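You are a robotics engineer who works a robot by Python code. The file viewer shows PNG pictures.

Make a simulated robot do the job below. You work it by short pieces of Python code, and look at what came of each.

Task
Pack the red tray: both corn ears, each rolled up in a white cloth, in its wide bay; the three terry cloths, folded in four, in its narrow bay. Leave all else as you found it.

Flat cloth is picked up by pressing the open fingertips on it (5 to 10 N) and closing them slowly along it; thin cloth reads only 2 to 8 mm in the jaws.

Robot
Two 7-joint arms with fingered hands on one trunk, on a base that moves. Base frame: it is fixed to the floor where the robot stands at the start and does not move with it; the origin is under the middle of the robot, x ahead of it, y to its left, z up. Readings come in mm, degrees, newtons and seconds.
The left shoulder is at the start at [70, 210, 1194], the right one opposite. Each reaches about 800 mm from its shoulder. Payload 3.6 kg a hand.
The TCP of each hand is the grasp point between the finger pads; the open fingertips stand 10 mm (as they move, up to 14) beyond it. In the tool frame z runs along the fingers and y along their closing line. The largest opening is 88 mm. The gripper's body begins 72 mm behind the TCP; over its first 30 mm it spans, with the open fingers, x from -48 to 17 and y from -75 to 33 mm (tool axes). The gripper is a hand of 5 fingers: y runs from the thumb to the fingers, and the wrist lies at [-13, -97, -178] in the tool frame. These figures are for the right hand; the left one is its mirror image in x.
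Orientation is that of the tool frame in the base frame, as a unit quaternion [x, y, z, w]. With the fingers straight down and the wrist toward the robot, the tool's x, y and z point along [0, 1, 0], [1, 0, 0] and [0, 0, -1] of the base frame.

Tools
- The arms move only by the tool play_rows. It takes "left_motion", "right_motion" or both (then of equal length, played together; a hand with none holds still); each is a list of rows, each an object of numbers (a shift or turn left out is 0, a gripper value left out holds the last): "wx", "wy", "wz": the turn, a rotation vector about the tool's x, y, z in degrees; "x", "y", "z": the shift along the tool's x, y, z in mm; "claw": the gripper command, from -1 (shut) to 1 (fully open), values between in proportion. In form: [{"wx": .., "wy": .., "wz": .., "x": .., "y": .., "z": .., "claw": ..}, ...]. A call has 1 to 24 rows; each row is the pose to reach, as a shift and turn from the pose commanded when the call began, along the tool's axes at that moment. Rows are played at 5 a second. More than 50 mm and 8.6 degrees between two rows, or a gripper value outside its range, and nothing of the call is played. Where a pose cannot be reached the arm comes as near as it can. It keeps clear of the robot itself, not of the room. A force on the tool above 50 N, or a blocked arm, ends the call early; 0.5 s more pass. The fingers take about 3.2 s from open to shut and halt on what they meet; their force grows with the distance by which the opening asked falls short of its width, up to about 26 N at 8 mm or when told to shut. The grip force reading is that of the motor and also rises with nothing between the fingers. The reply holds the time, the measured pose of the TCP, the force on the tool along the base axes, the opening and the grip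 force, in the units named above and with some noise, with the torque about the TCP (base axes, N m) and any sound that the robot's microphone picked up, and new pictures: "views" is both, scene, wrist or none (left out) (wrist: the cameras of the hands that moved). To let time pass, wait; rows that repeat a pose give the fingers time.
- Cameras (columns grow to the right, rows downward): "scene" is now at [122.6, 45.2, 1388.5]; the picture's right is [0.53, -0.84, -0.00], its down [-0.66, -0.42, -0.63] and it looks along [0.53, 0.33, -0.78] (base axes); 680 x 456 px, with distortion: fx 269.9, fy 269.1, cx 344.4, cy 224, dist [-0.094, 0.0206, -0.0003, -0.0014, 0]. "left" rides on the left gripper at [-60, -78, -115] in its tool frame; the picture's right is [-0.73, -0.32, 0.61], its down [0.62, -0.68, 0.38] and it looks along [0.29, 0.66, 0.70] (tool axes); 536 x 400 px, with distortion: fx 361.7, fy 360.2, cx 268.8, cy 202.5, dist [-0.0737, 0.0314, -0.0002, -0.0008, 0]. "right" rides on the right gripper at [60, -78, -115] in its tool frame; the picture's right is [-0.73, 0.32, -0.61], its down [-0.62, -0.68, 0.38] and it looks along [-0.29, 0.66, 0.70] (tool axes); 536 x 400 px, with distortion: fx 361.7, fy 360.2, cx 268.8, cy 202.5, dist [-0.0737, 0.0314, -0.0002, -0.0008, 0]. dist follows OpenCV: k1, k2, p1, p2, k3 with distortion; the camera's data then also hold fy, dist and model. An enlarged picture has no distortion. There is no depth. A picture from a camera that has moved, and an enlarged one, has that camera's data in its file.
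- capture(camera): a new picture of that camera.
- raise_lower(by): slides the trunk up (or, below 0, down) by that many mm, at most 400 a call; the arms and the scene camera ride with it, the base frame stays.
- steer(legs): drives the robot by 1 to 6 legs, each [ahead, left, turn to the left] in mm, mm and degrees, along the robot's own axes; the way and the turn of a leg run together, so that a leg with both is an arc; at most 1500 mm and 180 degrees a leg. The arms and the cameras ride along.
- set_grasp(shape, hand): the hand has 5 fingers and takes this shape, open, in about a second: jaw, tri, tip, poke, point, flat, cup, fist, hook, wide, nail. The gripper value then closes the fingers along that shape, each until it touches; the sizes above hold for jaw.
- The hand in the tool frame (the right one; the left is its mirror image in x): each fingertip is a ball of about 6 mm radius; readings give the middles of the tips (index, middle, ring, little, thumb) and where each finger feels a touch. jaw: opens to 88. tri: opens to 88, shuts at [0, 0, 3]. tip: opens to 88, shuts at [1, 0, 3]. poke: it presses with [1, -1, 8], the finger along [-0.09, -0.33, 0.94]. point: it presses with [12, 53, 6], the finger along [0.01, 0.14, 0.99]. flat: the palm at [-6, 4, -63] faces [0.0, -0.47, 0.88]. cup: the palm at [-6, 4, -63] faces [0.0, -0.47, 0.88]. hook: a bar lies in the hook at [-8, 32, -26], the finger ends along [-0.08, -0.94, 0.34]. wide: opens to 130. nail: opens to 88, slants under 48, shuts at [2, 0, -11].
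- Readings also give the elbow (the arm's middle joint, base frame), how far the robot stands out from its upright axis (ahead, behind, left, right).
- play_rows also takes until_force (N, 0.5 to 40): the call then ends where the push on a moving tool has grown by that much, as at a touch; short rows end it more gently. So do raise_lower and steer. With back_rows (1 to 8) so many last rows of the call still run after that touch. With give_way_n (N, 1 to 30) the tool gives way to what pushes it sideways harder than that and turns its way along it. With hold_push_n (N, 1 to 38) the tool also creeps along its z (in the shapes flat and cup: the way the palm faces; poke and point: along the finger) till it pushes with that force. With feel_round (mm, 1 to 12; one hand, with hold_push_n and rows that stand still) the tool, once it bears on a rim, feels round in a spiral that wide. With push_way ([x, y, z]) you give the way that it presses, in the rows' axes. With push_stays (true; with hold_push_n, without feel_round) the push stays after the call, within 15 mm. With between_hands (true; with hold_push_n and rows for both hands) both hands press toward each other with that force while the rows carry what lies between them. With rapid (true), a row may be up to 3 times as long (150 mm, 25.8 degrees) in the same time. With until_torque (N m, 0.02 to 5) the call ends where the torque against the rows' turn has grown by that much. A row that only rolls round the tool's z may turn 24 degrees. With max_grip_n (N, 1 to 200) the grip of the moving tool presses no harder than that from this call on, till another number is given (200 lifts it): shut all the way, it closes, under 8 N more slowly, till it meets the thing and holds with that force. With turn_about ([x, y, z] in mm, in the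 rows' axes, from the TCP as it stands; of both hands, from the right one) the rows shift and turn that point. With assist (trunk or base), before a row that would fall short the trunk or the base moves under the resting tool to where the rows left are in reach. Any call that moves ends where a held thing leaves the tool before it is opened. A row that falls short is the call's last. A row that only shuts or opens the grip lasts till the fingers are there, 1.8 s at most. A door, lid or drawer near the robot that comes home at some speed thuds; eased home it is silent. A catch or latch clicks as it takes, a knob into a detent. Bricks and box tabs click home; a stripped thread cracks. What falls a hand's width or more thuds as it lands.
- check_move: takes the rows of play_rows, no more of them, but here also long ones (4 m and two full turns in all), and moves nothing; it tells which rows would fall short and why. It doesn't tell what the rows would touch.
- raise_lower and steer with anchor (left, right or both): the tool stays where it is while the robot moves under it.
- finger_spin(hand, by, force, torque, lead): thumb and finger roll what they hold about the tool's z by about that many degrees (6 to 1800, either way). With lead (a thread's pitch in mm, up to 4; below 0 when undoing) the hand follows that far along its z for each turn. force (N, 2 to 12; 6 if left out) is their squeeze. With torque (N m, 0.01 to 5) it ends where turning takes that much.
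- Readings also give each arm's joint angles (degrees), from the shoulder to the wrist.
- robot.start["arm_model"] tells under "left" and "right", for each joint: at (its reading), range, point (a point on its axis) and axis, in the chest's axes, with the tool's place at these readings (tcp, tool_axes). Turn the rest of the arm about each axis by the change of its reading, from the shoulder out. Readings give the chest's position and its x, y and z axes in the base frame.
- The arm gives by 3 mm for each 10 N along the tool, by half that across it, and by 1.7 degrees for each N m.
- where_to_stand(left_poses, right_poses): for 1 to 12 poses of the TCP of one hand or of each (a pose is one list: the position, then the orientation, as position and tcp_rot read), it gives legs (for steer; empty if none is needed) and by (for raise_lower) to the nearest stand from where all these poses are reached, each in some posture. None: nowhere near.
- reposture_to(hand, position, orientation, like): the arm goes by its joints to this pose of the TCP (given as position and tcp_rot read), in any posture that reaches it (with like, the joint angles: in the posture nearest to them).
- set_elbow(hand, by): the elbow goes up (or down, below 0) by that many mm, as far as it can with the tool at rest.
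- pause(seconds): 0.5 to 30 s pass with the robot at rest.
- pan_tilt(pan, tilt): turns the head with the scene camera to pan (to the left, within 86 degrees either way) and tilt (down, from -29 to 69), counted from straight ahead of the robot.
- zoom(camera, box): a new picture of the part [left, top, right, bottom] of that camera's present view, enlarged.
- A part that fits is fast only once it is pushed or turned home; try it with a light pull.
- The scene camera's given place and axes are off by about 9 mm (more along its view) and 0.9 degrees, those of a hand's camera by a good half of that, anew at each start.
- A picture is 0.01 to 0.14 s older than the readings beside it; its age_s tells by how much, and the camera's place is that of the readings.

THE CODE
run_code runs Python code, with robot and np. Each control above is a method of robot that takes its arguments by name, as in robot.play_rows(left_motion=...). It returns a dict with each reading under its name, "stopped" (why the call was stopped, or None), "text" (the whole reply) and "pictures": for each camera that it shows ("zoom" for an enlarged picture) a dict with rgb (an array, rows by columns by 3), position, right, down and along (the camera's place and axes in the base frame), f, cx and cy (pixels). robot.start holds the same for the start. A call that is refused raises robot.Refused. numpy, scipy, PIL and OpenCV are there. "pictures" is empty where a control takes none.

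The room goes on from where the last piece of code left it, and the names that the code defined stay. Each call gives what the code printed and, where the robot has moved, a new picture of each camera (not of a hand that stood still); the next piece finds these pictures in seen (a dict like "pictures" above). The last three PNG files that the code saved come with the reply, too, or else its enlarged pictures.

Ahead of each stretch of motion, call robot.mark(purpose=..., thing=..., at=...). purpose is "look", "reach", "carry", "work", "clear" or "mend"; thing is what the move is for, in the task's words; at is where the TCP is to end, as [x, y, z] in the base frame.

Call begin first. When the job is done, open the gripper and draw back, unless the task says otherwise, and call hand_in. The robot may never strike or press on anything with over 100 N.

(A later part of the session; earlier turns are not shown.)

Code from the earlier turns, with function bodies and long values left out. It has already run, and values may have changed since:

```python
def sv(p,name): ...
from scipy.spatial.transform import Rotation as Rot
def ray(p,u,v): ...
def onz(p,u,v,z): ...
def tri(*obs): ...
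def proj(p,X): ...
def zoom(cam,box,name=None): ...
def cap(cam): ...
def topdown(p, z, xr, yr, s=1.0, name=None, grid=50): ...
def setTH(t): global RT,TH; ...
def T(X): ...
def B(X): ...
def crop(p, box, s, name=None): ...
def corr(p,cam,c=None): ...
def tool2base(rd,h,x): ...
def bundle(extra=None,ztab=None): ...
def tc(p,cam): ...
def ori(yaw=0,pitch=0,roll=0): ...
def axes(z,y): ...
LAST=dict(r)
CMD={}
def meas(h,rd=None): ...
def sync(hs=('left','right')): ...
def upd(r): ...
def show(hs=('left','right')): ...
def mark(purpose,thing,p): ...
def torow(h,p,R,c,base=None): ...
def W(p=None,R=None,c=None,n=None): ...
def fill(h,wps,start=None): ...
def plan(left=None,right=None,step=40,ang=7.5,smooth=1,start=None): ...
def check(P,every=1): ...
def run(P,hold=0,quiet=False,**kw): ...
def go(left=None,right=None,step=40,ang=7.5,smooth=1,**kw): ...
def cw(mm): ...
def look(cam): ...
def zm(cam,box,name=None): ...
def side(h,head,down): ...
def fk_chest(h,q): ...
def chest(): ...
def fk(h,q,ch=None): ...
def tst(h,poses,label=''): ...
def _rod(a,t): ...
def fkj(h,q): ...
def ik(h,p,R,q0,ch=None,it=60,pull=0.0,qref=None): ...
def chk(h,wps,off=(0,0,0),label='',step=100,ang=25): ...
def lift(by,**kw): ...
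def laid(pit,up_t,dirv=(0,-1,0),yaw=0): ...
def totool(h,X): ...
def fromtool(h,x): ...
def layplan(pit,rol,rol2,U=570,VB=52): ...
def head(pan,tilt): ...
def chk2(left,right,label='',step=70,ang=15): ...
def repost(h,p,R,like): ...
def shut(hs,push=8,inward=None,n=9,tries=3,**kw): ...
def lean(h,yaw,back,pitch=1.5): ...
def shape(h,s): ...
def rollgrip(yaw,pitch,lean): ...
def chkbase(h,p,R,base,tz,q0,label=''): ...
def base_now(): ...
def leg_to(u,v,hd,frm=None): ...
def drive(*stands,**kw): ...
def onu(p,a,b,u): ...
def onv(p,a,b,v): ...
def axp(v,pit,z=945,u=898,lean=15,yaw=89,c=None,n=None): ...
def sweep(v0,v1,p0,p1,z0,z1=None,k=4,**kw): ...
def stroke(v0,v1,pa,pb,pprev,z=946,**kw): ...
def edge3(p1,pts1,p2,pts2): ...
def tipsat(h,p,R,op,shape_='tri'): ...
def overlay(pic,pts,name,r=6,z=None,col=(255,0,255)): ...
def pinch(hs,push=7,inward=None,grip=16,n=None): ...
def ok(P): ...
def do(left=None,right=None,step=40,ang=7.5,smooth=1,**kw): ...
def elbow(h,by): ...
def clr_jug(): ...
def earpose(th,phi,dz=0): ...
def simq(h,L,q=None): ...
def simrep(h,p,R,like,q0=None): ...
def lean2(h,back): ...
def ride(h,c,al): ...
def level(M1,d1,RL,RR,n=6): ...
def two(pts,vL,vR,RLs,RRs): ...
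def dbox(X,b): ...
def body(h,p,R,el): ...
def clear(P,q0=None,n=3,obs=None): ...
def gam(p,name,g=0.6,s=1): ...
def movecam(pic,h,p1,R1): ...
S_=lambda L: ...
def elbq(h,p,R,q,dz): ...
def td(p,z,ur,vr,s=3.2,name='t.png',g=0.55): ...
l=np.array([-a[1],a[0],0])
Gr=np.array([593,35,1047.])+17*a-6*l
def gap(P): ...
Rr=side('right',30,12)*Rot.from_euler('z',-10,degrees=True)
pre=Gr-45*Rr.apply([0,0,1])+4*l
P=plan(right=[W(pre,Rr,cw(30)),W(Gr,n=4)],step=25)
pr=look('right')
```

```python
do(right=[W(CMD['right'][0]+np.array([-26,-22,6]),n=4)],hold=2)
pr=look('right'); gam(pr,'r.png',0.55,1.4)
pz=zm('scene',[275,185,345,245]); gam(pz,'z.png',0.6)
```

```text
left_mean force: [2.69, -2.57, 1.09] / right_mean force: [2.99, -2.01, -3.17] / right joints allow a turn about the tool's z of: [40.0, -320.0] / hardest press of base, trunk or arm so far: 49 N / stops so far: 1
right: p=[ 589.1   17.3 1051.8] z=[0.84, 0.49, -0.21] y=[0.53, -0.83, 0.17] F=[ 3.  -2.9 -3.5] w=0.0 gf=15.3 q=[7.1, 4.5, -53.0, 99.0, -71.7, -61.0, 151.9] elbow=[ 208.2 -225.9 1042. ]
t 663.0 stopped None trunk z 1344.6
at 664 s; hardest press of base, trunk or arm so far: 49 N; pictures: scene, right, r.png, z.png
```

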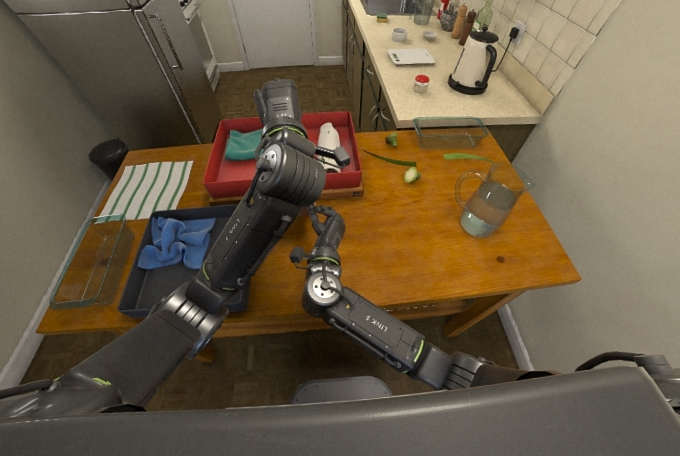

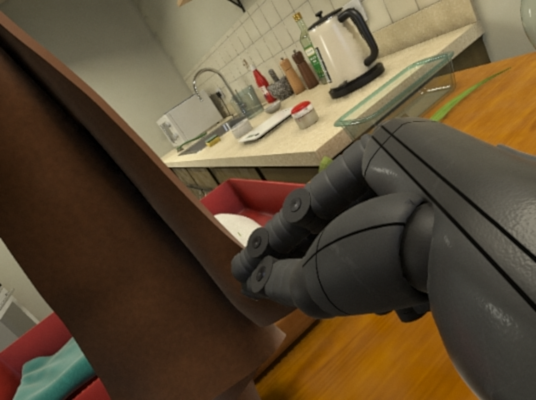

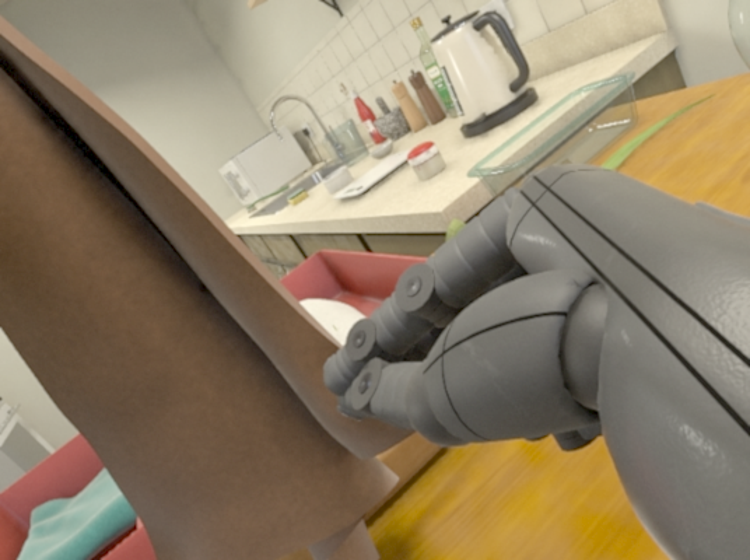

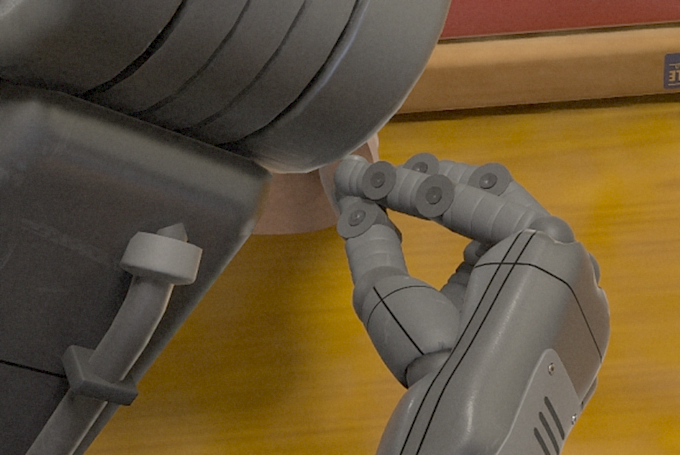

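```python
RL=ori(0,35,-20); RR=ori(0,35,15)
L,R_=level([595,-12,1168],[0,222,0],RL,RR)
P=plan(L,R_,step=18,ang=5); assert ok(P); print(gap(P),simq('right',P['right'])[-1])
mark('work','brown terry cloth',[595,-12,1168])
r=run(P,hold=3)
pz=zm('scene',[245,140,415,275]); gam(pz,'z.png',0.6)
pr=look('right'); gam(pr,'r.png',0.55,1.4)
```

```text
(50, 'fore0.4', 'cam') (array([ 36.1,  47.7, -51.9, 134.6,  -1. , -66.3,  74. ]), np.float64(0.0008151179874516122), array([ 298.5, -436.9, 1174.7]))
left_mean force: [0.57, -2.52, 1.45] / right_mean force: [2.41, -1.24, -2.16] / left joints allow a turn about the tool's z of: [310.0, -30.0] / right joints allow a turn about the tool's z of: [10.0, -60.0] / hardest press of base, trunk or arm so far: 49 N / stops so far: 1
left: p=[ 594.3   99.2 1168.5] z=[0.54, -0.34, -0.77] y=[0.82, -0.0, 0.58] F=[-0.1 -2.6  1.5] w=0.0 gf=15.9 q=[11.2, 26.8, -19.8, 135.4, 7.8, -61.7, 41.0] elbow=[ 237.6  325.3 1076. ]
right: p=[ 594.4 -123.4 1167.9] z=[0.56, 0.26, -0.79] y=[0.82, -0.0, 0.57] F=[ 2.1 -1.8 -2.3] w=0.0 gf=16.2 q=[36.4, 48.1, -52.1, 135.2, -1.0, -66.5, 74.4] elbow=[ 297.6 -438.5 1176. ]
t 670.6 stopped None trunk z 1343.6
at 671 s; hardest press of base, trunk or arm so far: 49 N; pictures: scene, right, left, z.png, r.png
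```

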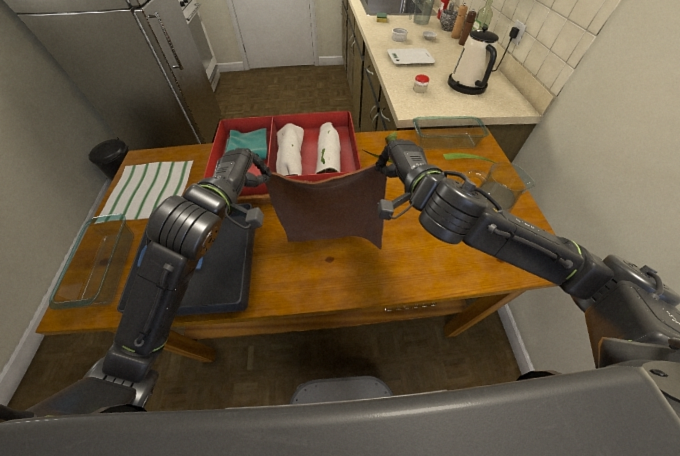

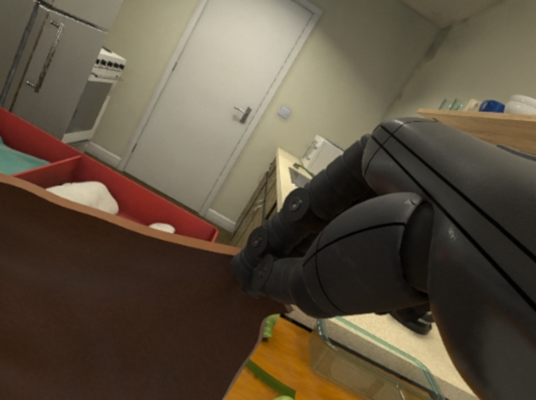

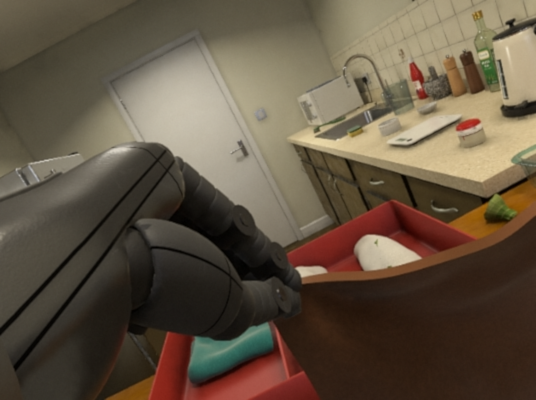

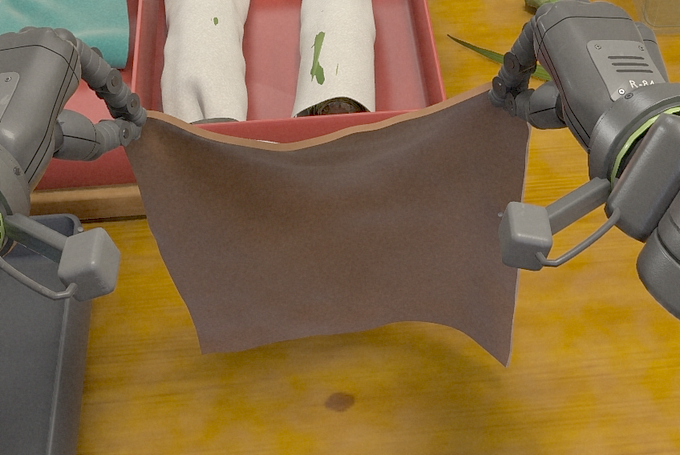

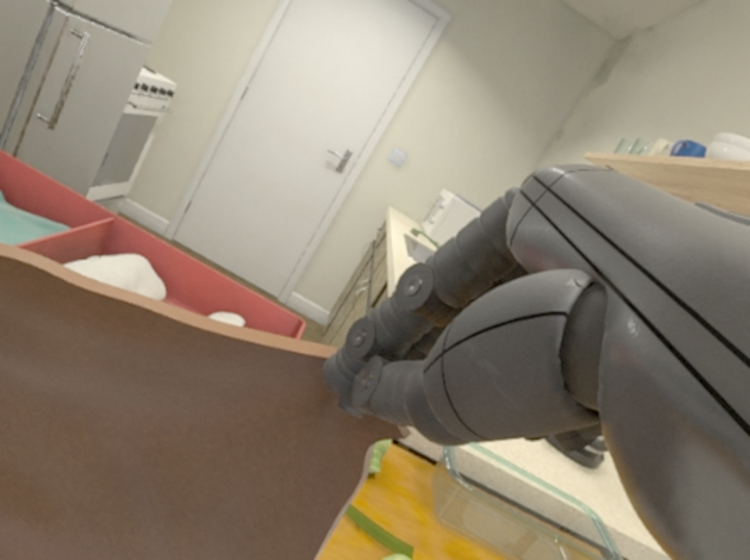

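```python
pts=[(550,1155),(552,1136),(600,1108),(700,1012)]
L,R_=two(pts,102,-130,[ori(0,35,-18),ori(0,33,-16),ori(0,30,-14),ori(0,25,-12)],[ori(0,35,15),ori(0,33,15),ori(0,30,15),ori(0,25,15)])
for w in R_: w['p'][2]+=9
P=plan(L,R_,step=14); assert ok(P); clear(P)
mark('work','brown terry cloth',[700,-14,1012])
r=run(P,hold=1)
pz=zm('scene',[250,170,410,290]); gam(pz,'z.png',0.6)
td(pz,872,(500,760),(-200,180),2.0)
```

```text
left [(('knuck', 'trayF'), 100), (('knuck', 'div'), 105), (('knuck', 'rolls'), 115)]
right [(('knuck', 'trayF'), 116), (('knuck', 'trayR'), 119), (('fore0.4', 'jug'), 124)]
left joints allow a turn about the tool's z of: [40.0, -50.0] / right joints allow a turn about the tool's z of: [50.0, -330.0] / hardest press of base, trunk or arm so far: 49 N / stops so far: 1
left: p=[ 699.7  102.1 1012. ] z=[0.41, -0.21, -0.89] y=[0.91, -0.0, 0.42] F=[-0.3 -2.5  1.1] w=0.0 gf=16.0 q=[19.3, 18.2, -26.5, 97.0, 2.7, -46.4, 36.4] elbow=[ 278.6  278.7 1074. ]
right: p=[ 700.1 -129.7 1021.1] z=[0.41, 0.26, -0.87] y=[0.91, -0.0, 0.42] F=[ 1.2 -1.  -1.2] w=0.0 gf=15.9 q=[38.3, 36.6, -57.8, 97.1, 2.0, -43.0, 71.9] elbow=[ 324.9 -389.  1149. ]
t 678.0 stopped None trunk z 1344.3
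at 678 s; hardest press of base, trunk or arm so far: 49 N; pictures: scene, right, left, z.png, t.png
```

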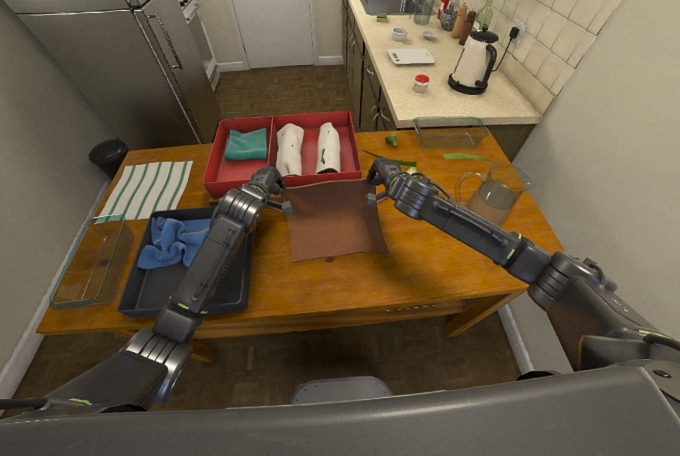

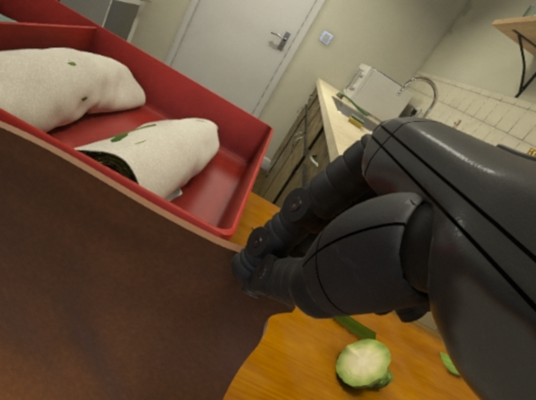

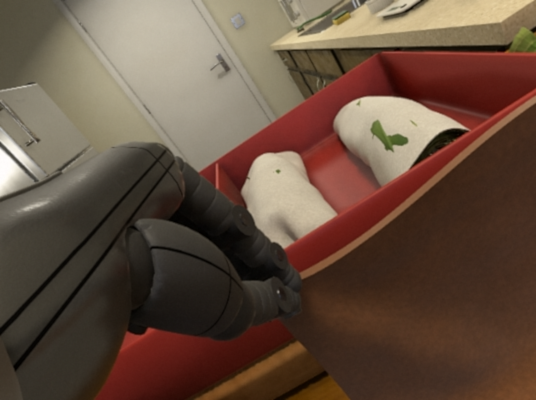

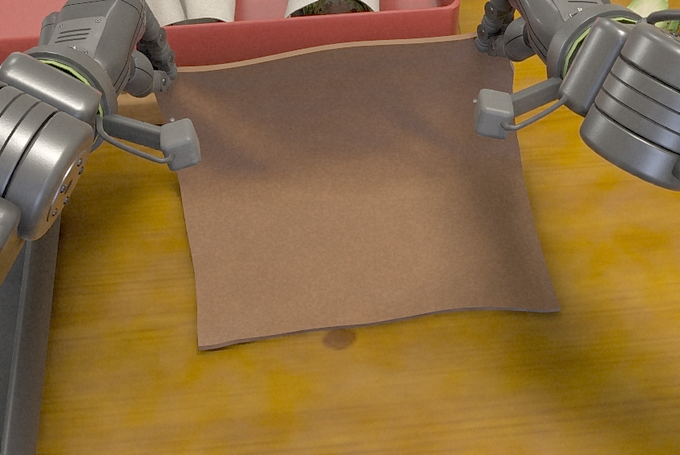

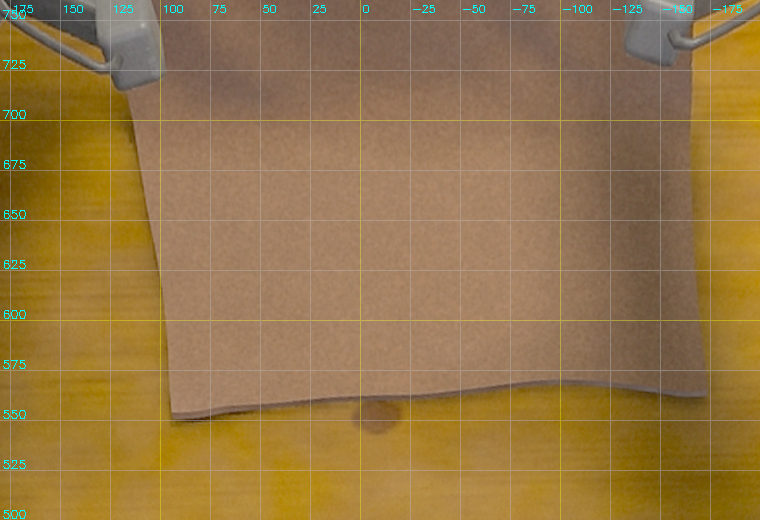

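```python
L=[W([690,98,995],ori(3,28,-12)),W([642,91,953],ori(3,32,-12)),W([596,85,912],ori(3,34,-12)),W([583,84,897],ori(3,34,-12)),W(n=1)]
R_=[W([692,-134,1004],ori(3,28,15)),W([644,-141,958],ori(3,32,15)),W([596,-146,912],ori(3,34,15)),W([582,-147,896],ori(3,34,15)),W()]
P=plan(L,R_,step=14); assert ok(P); clear(P)
mark('work','brown terry cloth',[583,-30,897])
r=run(P)
pz=zm('scene',[260,195,410,295]); gam(pz,'z.png',0.6)
td(pz,876,(500,760),(-200,180),2.0)
```

```text
left [(('palm', 'table'), 46), (('wrist', 'bin'), 51), (('heel', 'bin'), 53)]
right [(('palm', 'table'), 44), (('heel', 'table'), 51), (('knuck', 'table'), 53)]
left joints allow a turn about the tool's z of: [290.0, -10.0] / right joints allow a turn about the tool's z of: [100.0, -300.0] / hardest press of base, trunk or arm so far: 49 N / stops so far: 1
left: p=[582.3  83.8 896.9] z=[0.55, -0.18, -0.81] y=[0.83, 0.04, 0.56] F=[ 0.8 -2.8  1.6] w=0.0 gf=15.9 q=[-9.7, 6.2, -18.8, 96.7, -38.4, -18.6, 54.1] elbow=[ 131.8  220.8 1038. ]
right: p=[ 581.2 -147.4  896. ] z=[0.52, 0.29, -0.8] y=[0.83, 0.05, 0.56] F=[ 2.6 -1.2 -1.3] w=0.0 gf=15.7 q=[0.4, 31.2, -37.9, 96.0, -48.0, -20.0, 91.5] elbow=[ 176.2 -367.5 1073. ]
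t 682.2 stopped None trunk z 1344.3
at 682 s; hardest press of base, trunk or arm so far: 49 N; pictures: scene, right, left, z.png, t.png
```

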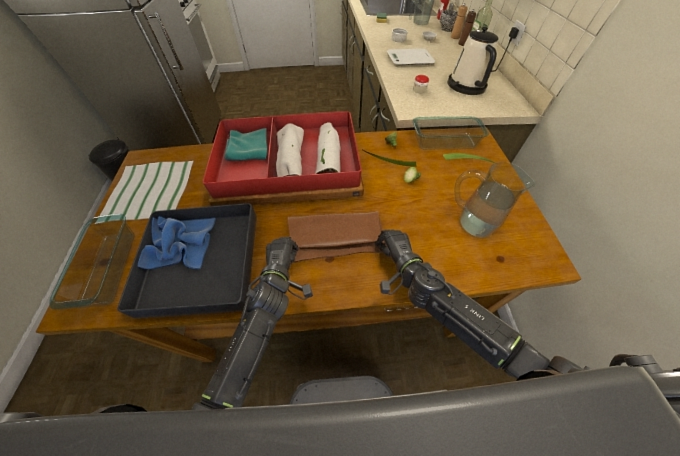

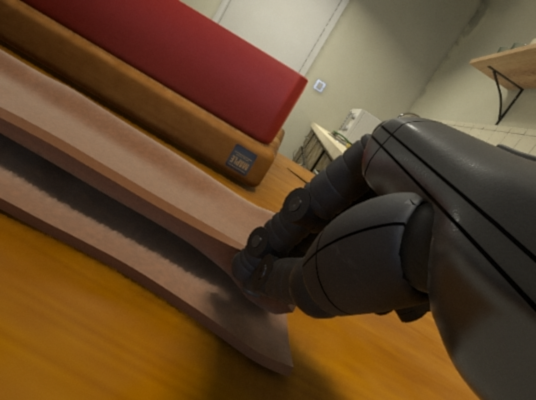

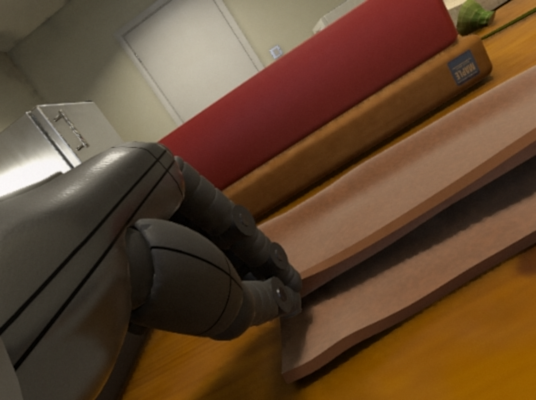

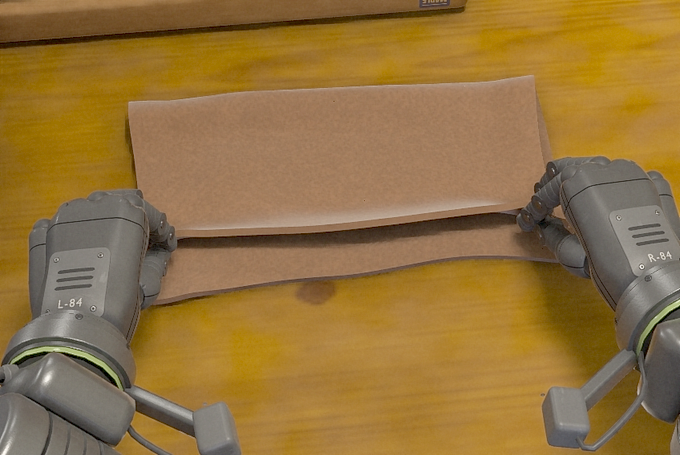

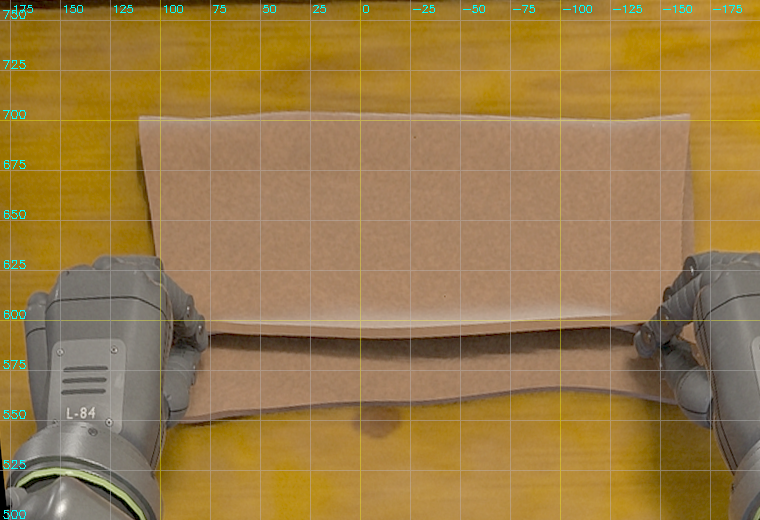

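```python
show()
L=[W([562,83,896],n=3),W([561,83,898],c=cw(26),n=5),W([540,91,903],ori(3,28,-10),n=3),W([520,100,925],ori(0,20,-8),cw(32),n=2),W([545,105,985],ori(-35,8,0),cw(32),n=3)]
R_=[W([573,-148,895]),W([572,-148,897],c=cw(26)),W([550,-162,902]),W([532,-180,925],c=cw(34)),W([545,-205,1050],ori(22,16,6),cw(36))]
P=plan(L,R_,step=28); assert ok(P); clear(P); print(simq('left',P['left'])[-1],simq('right',P['right'])[-1])
mark('work','brown terry cloth',[562,83,896])
run({h:P[h][:3] for h in P},quiet=True)
mark('clear','brown terry cloth',[545,105,985])
r=run({h:P[h][3:] for h in P})
pz=zm('scene',[260,195,410,295]); gam(pz,'z.png',0.6)
td(pz,876,(500,760),(-200,180),2.0)
```

```text
left: p=[582.3  83.8 896.9] z=[0.55, -0.18, -0.81] y=[0.83, 0.04, 0.56] F=[ 0.8 -2.8  1.6] w=0.0 gf=15.9 q=[-9.7, 6.2, -18.8, 96.7, -38.4, -18.6, 54.1] elbow=[ 131.8  220.8 1038. ]
right: p=[ 581.2 -147.4  896. ] z=[0.52, 0.29, -0.8] y=[0.83, 0.05, 0.56] F=[ 2.6 -1.2 -1.3] w=0.0 gf=15.7 q=[0.4, 31.2, -37.9, 96.0, -48.0, -20.0, 91.5] elbow=[ 176.2 -367.5 1073. ]
t 682.2 stopped None trunk z 1344.3
left [(('palm', 'table'), 45), (('wrist', 'bin'), 52), (('heel', 'bin'), 53)]
right [(('palm', 'table'), 43), (('heel', 'table'), 50), (('knuck', 'table'), 52)]
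(array([ 16.8,  43.1, -40.4, 118.3,  31.9, -55.1,  16.9]), np.float64(0.01497433474989834), array([ 247.1,  390.8, 1124.4])) (array([ 36.2,  69.9, -62.1, 127.2,  26. , -37.2,  54.2]), np.float64(2.9373058934603208e-05), array([ 238.4, -505. , 1247.6]))
left joints allow a turn about the tool's z of: [280.0, -10.0] / right joints allow a turn about the tool's z of: [100.0, -290.0] / hardest press of base, trunk or arm so far: 49 N / stops so far: 1
left joints allow a turn about the tool's z of: [210.0, -40.0] / right joints allow a turn about the tool's z of: [40.0, -20.0] / hardest press of base, trunk or arm so far: 49 N / stops so far: 1
left: p=[544.4 105.6 985.2] z=[0.11, -0.08, -0.99] y=[0.81, -0.57, 0.14] F=[-0.4 -1.4 -0.2] w=31.7 gf=0.2 q=[15.7, 42.6, -39.2, 118.9, 31.6, -56.1, 16.2] elbow=[ 244.1  390.  1121. ]
right: p=[ 544.4 -205.1 1050.2] z=[0.21, 0.2, -0.96] y=[0.89, 0.36, 0.27] F=[ 2.1 -0.9 -2. ] w=35.0 gf=0.0 q=[34.1, 70.1, -59.9, 127.7, 26.3, -37.3, 53.6] elbow=[ 234.6 -505.1 1247. ]
t 687.9 stopped None trunk z 1344.5
at 688 s; hardest press of base, trunk or arm so far: 49 N; pictures: scene, right, left, z.png, t.png
```

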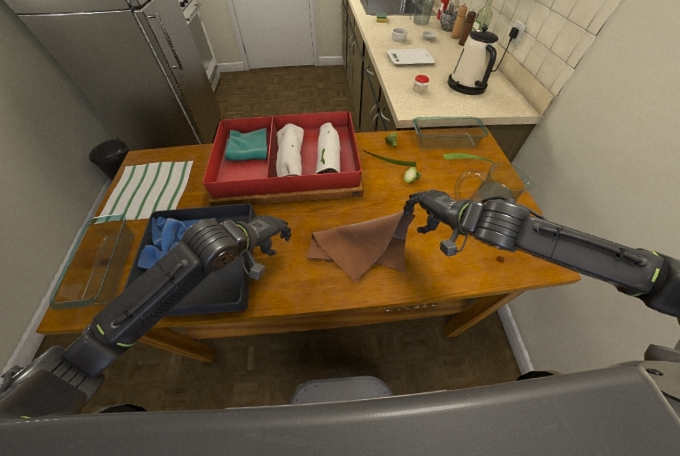

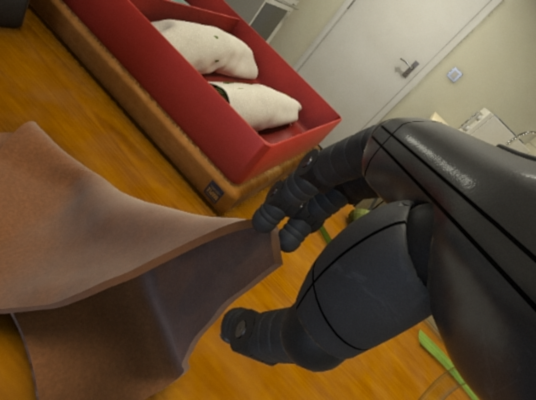

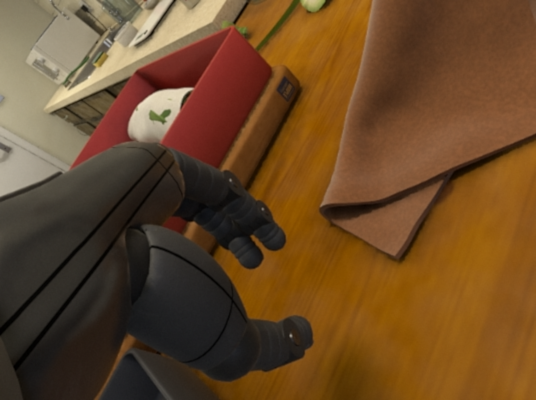

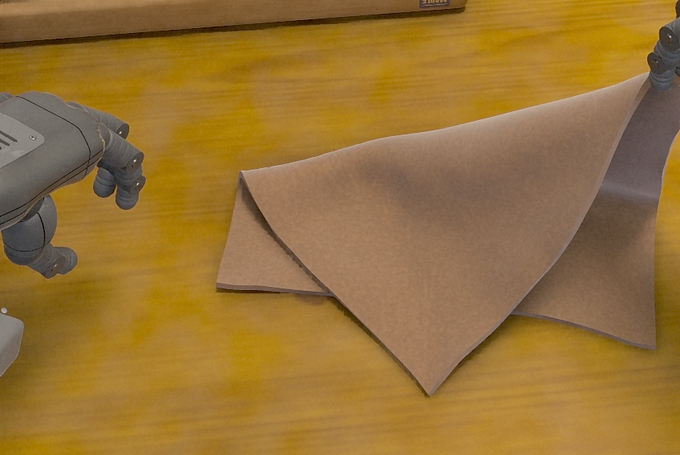

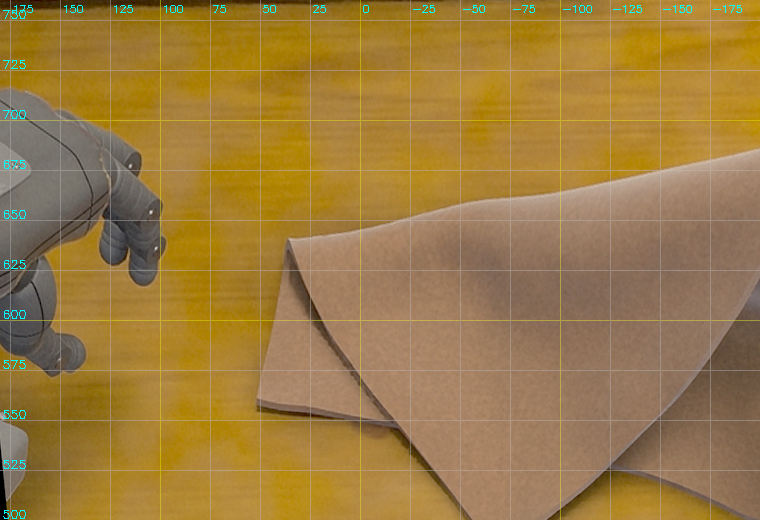

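```python
c=onz(pz,430,392,872); e1=onz(pz,370,335,872)-c; e2=onz(pz,480,340,874)-c
print(c,e1/np.linalg.norm(e1),e2/np.linalg.norm(e2)); print('lower edge',onz(pz,330,294,872),onz(pz,515,314,872))
Hh=c+[18,5,50]
P=plan(left=[W(Hh,ori(12,10),cw(24))],step=35); assert ok(P); clear(P); print(gap(P),simq('left',P['left'])[-1])
P2=plan(left=[W(Hh,ori(12,10),cw(24)),W(c+[24,0,12],ori(12,1.5))],step=35); print(ok(P2),gap(P2),simq('left',P2['left'])[-1])
```

```text
[481.7 -71.6 872. ] [0.8 0.6 0. ] [ 0.7 -0.7  0. ]
lower edge [549.3 -17.2 872. ] [ 527.2 -127.7  872. ]
left [(('knuck', 'table'), 94), (('palm', 'table'), 98), (('palm', 'bin'), 123)]
(74, 'wrist', 'cam') (array([  3.6,  -4.8, -51.1,  97.2, -41.8, -80.7,  62.1]), np.float64(7.464599905297984e-06), array([ 193.4,  147. , 1042.6]))
True (80, 'wrist', 'cam') (array([  6.1,  -7. , -47.1,  89. , -33.6, -78.6,  60.9]), np.float64(0.0070450713375515795), array([ 207.9,  136.7, 1046.6]))
at 688 s; hardest press of base, trunk or arm so far: 49 N; pictures: scene
```

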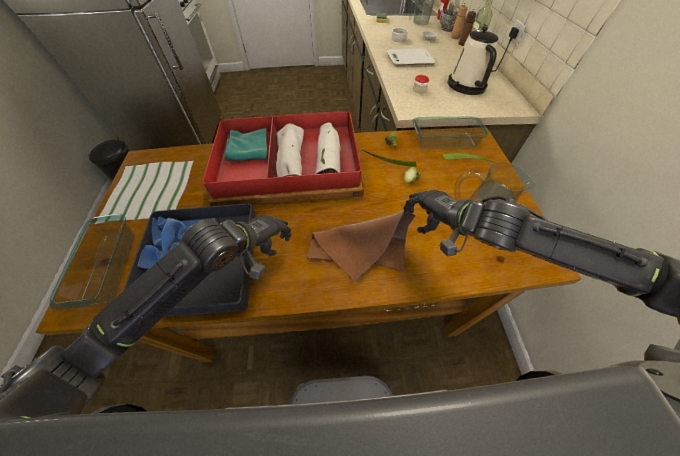

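```python
G=np.array([508,-74,885.]); Rg=ori(-10,1.5)
P=plan(left=[W(G+[0,20,50],ori(-12,5),cw(24)),W(G+[0,0,14],Rg),W(G,n=2)],step=35); assert ok(P); print(gap(P),simq('left',P['left'])[-1])
mark('mend','brown terry cloth corner',G)
run(P,quiet=True)
pl=look('left'); gam(pl,'l0.png',0.6)
r=pinch(['left'],push=7,grip=16)
pl=look('left'); gam(pl,'l.png',0.6)
pr=look('right'); gam(crop(pr,[190,160,370,300],3.5),'r.png',0.5)
```

```text
(99, 'cam', 'cam') (array([ 10.7,   2.8, -52. ,  94.2, -16.7, -70.5,  46. ]), np.float64(2.5147671021143556e-05), array([ 231.3,  187.2, 1045.8]))
left joints allow a turn about the tool's z of: [160.0, -20.0] / hardest press of base, trunk or arm so far: 49 N / stops so far: 1
left resync 2.4 0.3
left_mean force: [0.25, -0.33, 5.65] / right_mean force: [2.61, -0.57, -1.8] / left joints allow a turn about the tool's z of: [160.0, -20.0] / hardest press of base, trunk or arm so far: 49 N / stops so far: 1
touch [('left', np.float64(882.6), 7.6)]
shut: None [('left', 0.0, 16.0)]
left: p=[508.3 -74.5 882.6] z=[0.03, 0.0, -1.0] y=[0.98, -0.17, 0.03] F=[-0.3 -0.2  6.6] w=0.0 gf=16.0 q=[10.5, 2.6, -52.0, 93.7, -17.2, -70.1, 46.1] elbow=[ 229.5  187.5 1046. ]
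t 695.1 stopped None trunk z 1344.7
at 695 s; hardest press of base, trunk or arm so far: 49 N; pictures: scene, left, l0.png, l.png, r.png
```

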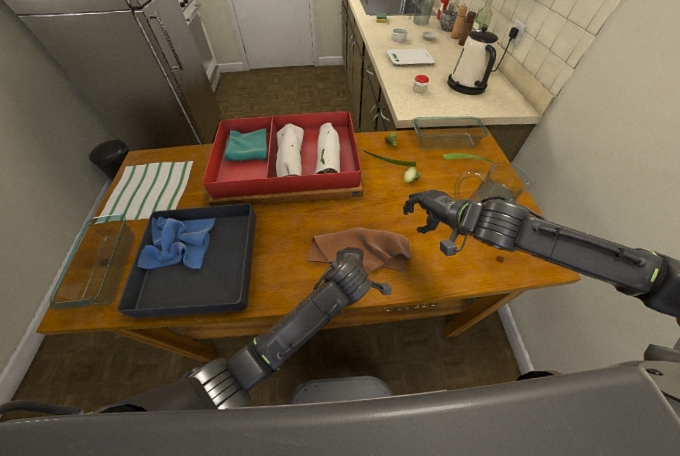

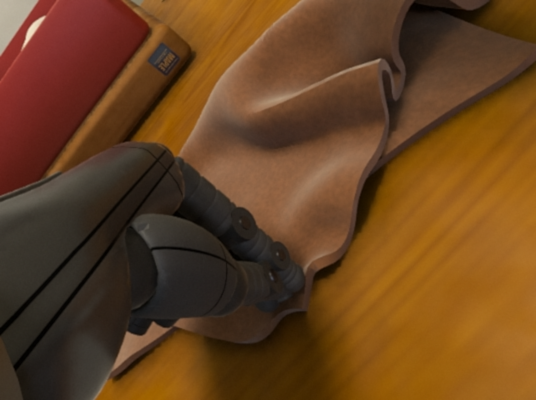

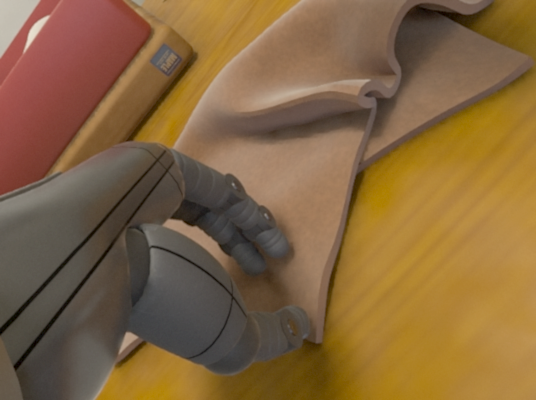

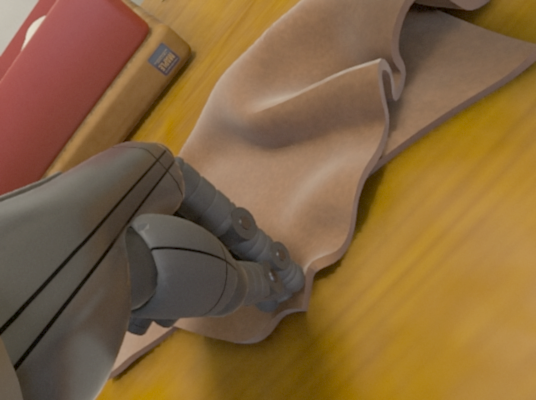

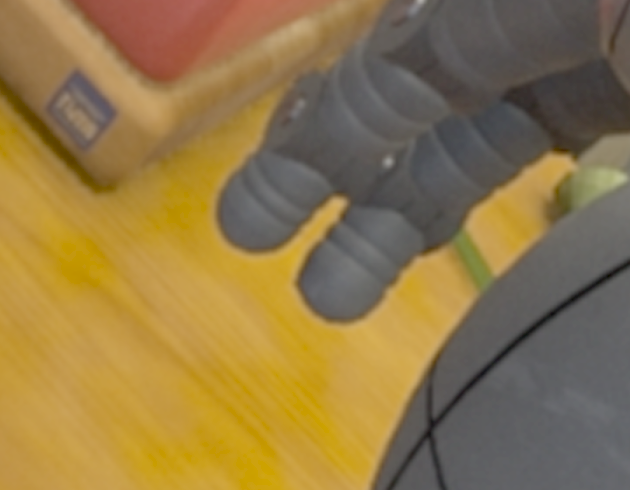

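```python
do(left=[W([515,-45,930],ori(-8,10),n=4)],hold=1)
pz=zm('scene',[285,205,435,300]); gam(pz,'z.png',0.6)
pl=look('left'); gam(pl,'l.png',0.6); pr=look('right'); gam(pr,'r.png',0.6)
```

```text
left joints allow a turn about the tool's z of: [250.0, -30.0] / hardest press of base, trunk or arm so far: 49 N / stops so far: 1
left: p=[515.1 -44.2 927.2] z=[0.17, -0.03, -0.98] y=[0.98, -0.14, 0.17] F=[ 0.3 -0.9  0.2] w=0.0 gf=3.1 q=[7.4, 8.2, -50.8, 106.0, -22.3, -70.5, 47.3] elbow=[ 214.   217.7 1043. ]
t 696.7 stopped None trunk z 1344.6
at 697 s; hardest press of base, trunk or arm so far: 49 N; pictures: scene, left, z.png, l.png, r.png
```

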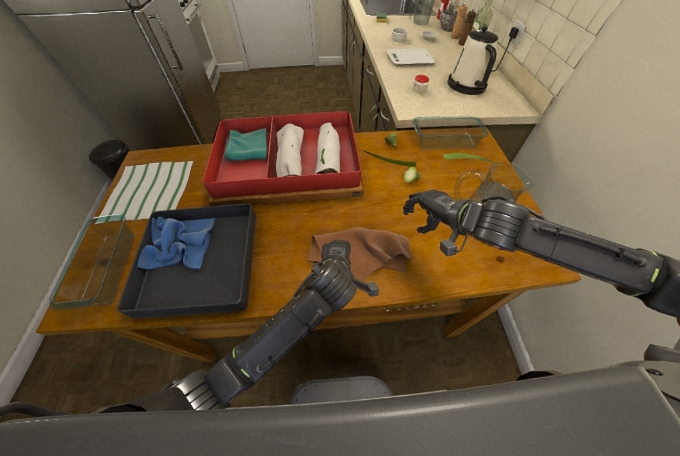

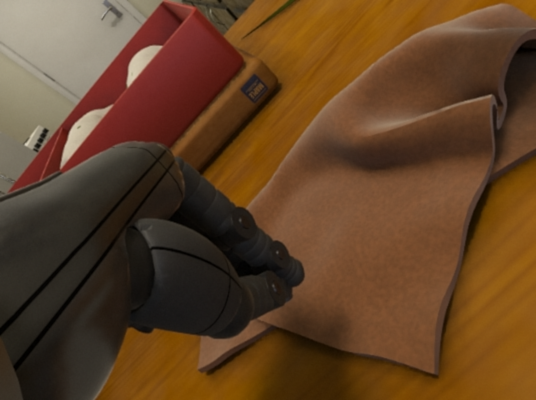

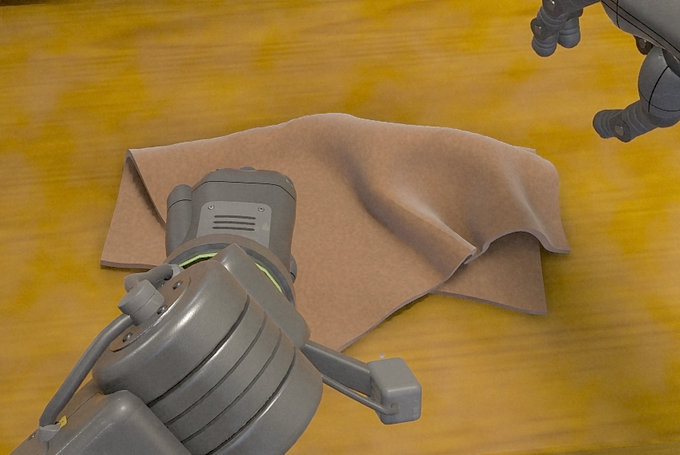

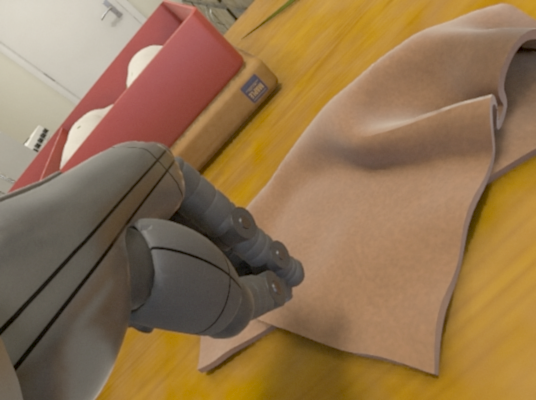

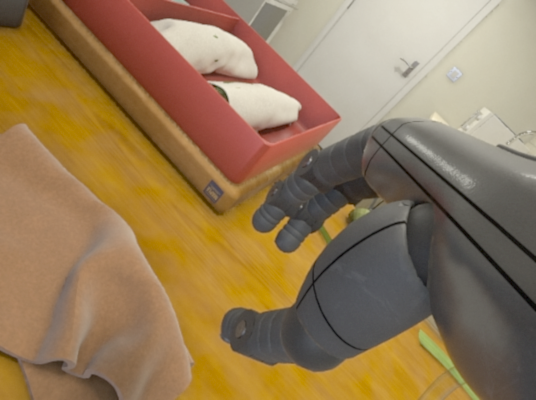

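```python
cL=onz(pz,101,263,872); cR=onz(pz,546,312,872); print(cL,cR)
print('L edges',onz(pz,160,265,872),onz(pz,115,205,872),'R edges',onz(pz,470,297,872),onz(pz,541,260,872),'arch',onz(pz,520,234,885),onz(pz,550,247,878))
RL=ori(-10,2.5); RR=ori(-8,2.5)
P=plan([W([545,10,960],ori(-10,8),cw(28)),W(cL+[22,-21,55],ori(-10,6),cw(28))],[W([525,-185,990],ori(5,10,3),cw(28)),W(cR+[27,13,55],ori(-8,6),cw(28))],step=30); assert ok(P); clear(P); print(gap(P),simq('right',P['right'])[-1])
mark('mend','brown terry cloth corners',cL+[22,-21,10])
run(P,hold=1)
pl=look('left'); gam(pl,'l.png',0.6,1.3); pr=look('right'); gam(pr,'r.png',0.6,1.3)
```

```text
[552.4  51.8 872. ] [ 499.2 -212.2  872. ]
L edges [548.2  15.9 872. ] [592.3  42.9 872. ] R edges [ 512.4 -168.8  872. ] [ 533.3 -216.4  872. ] arch [ 545.3 -203.5  885. ] [ 538.7 -221.9  878. ]
left [(('knuck', 'table'), 100), (('palm', 'table'), 105), (('fore0.4', 'bin'), 120)]
right [(('knuck', 'table'), 100), (('palm', 'table'), 105), (('knuck', 'jug'), 117)]
(57, 'cam', 'cam') (array([ 22. ,  47.5, -61.4, 117.5,  -0.6, -71.6,  76.8]), np.float64(0.009158035559978694), array([ 249.7, -435.8, 1139.9]))
left joints allow a turn about the tool's z of: [210.0, -40.0] / right joints allow a turn about the tool's z of: [10.0, -70.0] / hardest press of base, trunk or arm so far: 49 N / stops so far: 1
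left: p=[574.4  31.8 923.4] z=[0.1, -0.02, -0.99] y=[0.98, -0.17, 0.1] F=[-0.2 -1.1  0.1] w=25.9 gf=0.1 q=[13.8, 16.4, -41.9, 102.9, -3.3, -66.5, 38.0] elbow=[ 248.4  263.2 1058. ]
right: p=[ 525.1 -199.1  927.1] z=[0.1, -0.01, -0.99] y=[0.98, -0.14, 0.1] F=[ 1.3 -1.  -0.2] w=27.8 gf=0.1 q=[22.4, 48.2, -62.1, 118.1, -0.6, -71.5, 77.9] elbow=[ 249.4 -436.5 1143. ]
t 698.6 stopped None trunk z 1344.2
at 699 s; hardest press of base, trunk or arm so far: 49 N; pictures: scene, right, left, l.png, r.png
```

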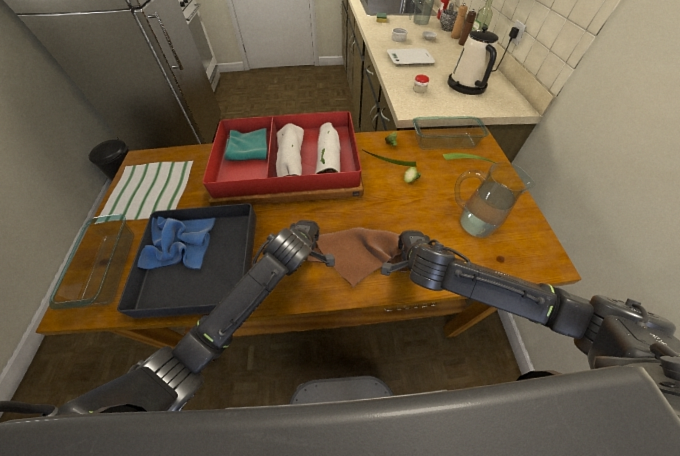

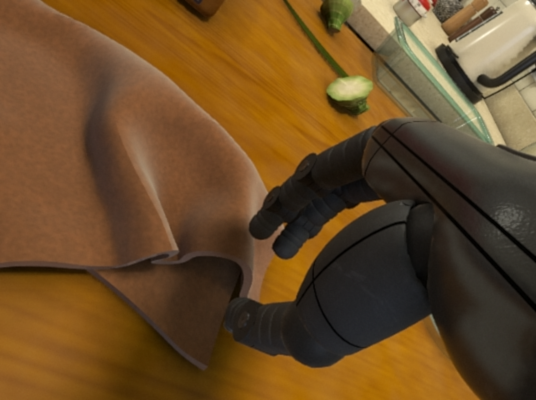

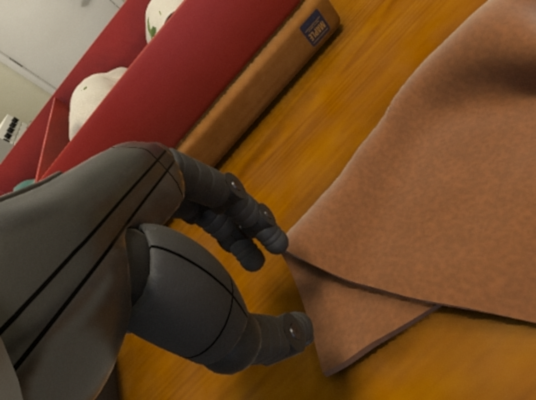

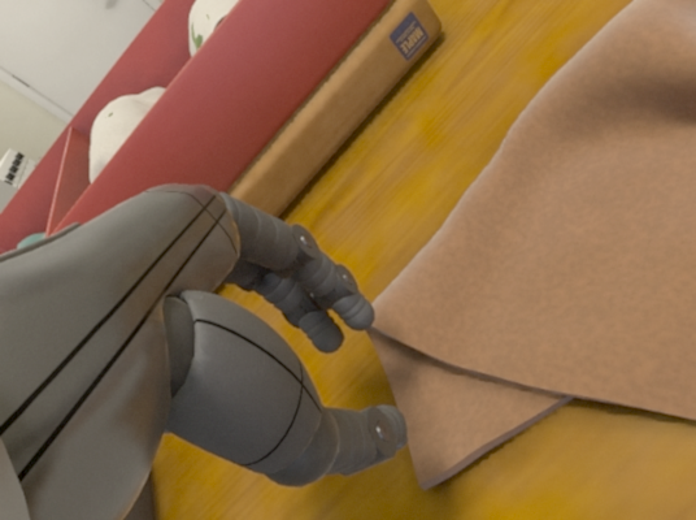

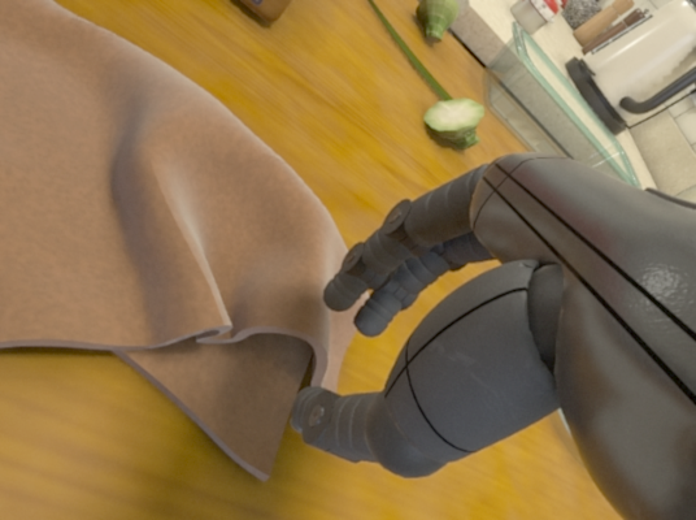

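```python
s=1/1.3
print('cL',onz(pl,424*s,486*s,872),'cR',onz(pr,267*s,477*s,872))
print('arch',edge3(pr,[(a*s,b*s) for a,b in [(250,333),(285,332),(315,345),(320,370)]],pz,[(480,255),(495,240),(520,233),(540,238),(550,248),(570,252)]))
print('top edge L',[onz(pl,a*s,b*s,877).round(0).tolist() for a,b in [(400,345),(450,368),(510,383),(570,396)]])
GL=np.array([576,30,885.]); GR=np.array([528,-195,885.]); RL=ori(-11,2.5); RR=ori(-2,2.5)
overlay(pl,tipsat('left',GL,RL,28),'l.png',z=872); overlay(pr,tipsat('right',GR,RR,26),'r.png',z=872)
print(tipsat('left',GL,RL,28),tipsat('right',GR,RR,26))
```

```text
cL [553.5  53.  872. ] cR [ 501.3 -214.1  872. ]
arch [(array([ 501.8, -161.3,  948.9]), 0.2), (array([ 519.9, -177.6,  930.1]), 0.0), (array([ 526.4, -192. ,  922.8]), 0.0), (array([ 535.1, -210.3,  898.5]), 0.0)]
top edge L [[606.0, 27.0, 877.0], [579.0, 16.0, 877.0], [558.0, 2.0, 877.0], [540.0, -10.0, 877.0]]
[[594.7  19.8 882.6]
 [597.5  34.  882.6]
 [556.3  33.8 881.1]] [[ 547.5 -189.3  882.5]
 [ 547.  -203.7  882.5]
 [ 509.  -194.3  881.2]]
at 699 s; hardest press of base, trunk or arm so far: 49 N; pictures: l.png, r.png
```

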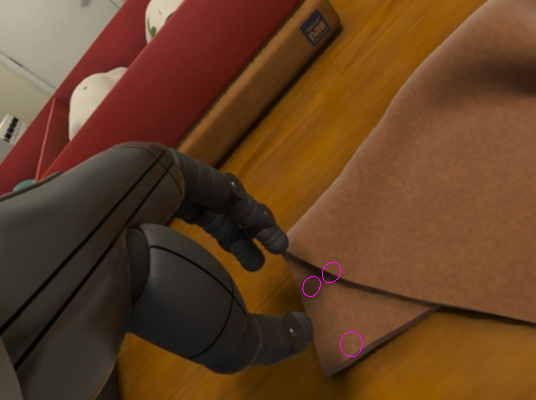

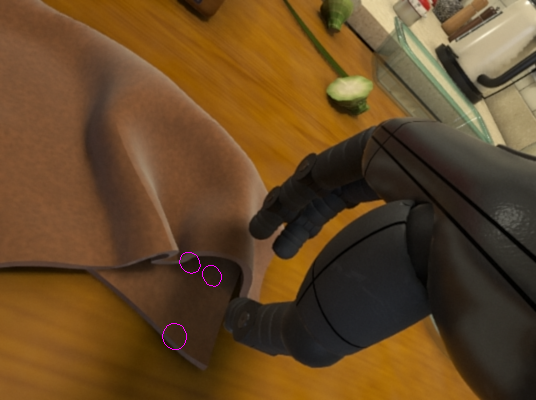

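```python
Rr=ori(-22,32,6)
P=plan(right=[W([512,-212,925],Rr,cw(32))],step=30,ang=7); assert ok(P); clear(P); print(gap(P),simq('right',P['right'])[-1])
mark('mend','brown terry cloth corner',[548,-215,895])
run(P,hold=1)
pr2=look('right'); gam(pr2,'r.png',0.55,1.4)
pz2=zm('scene',[370,230,430,280]); gam(pz2,'z.png',0.55)
```

```text
right [(('palm', 'table'), 79), (('knuck', 'table'), 88), (('heel', 'table'), 91)]
(61, 'cam', 'cam') (array([  8.8,  43.8, -64.4, 114.2, -44.9, -76.8, 103.6]), np.float64(0.007421919708661094), array([ 201.3, -419.2, 1109.2]))
right joints allow a turn about the tool's z of: [60.0, -130.0] / hardest press of base, trunk or arm so far: 49 N / stops so far: 1
right: p=[ 511.4 -212.   924.5] z=[0.53, -0.1, -0.85] y=[0.79, -0.32, 0.53] F=[ 1.  -1.6 -1.7] w=30.4 gf=0.1 q=[3.0, 41.7, -57.2, 114.5, -46.9, -73.2, 100.0] elbow=[ 180. -410. 1100.]
t 700.2 stopped None trunk z 1344.3
at 700 s; hardest press of base, trunk or arm so far: 49 N; pictures: scene, right, r.png, z.png
```

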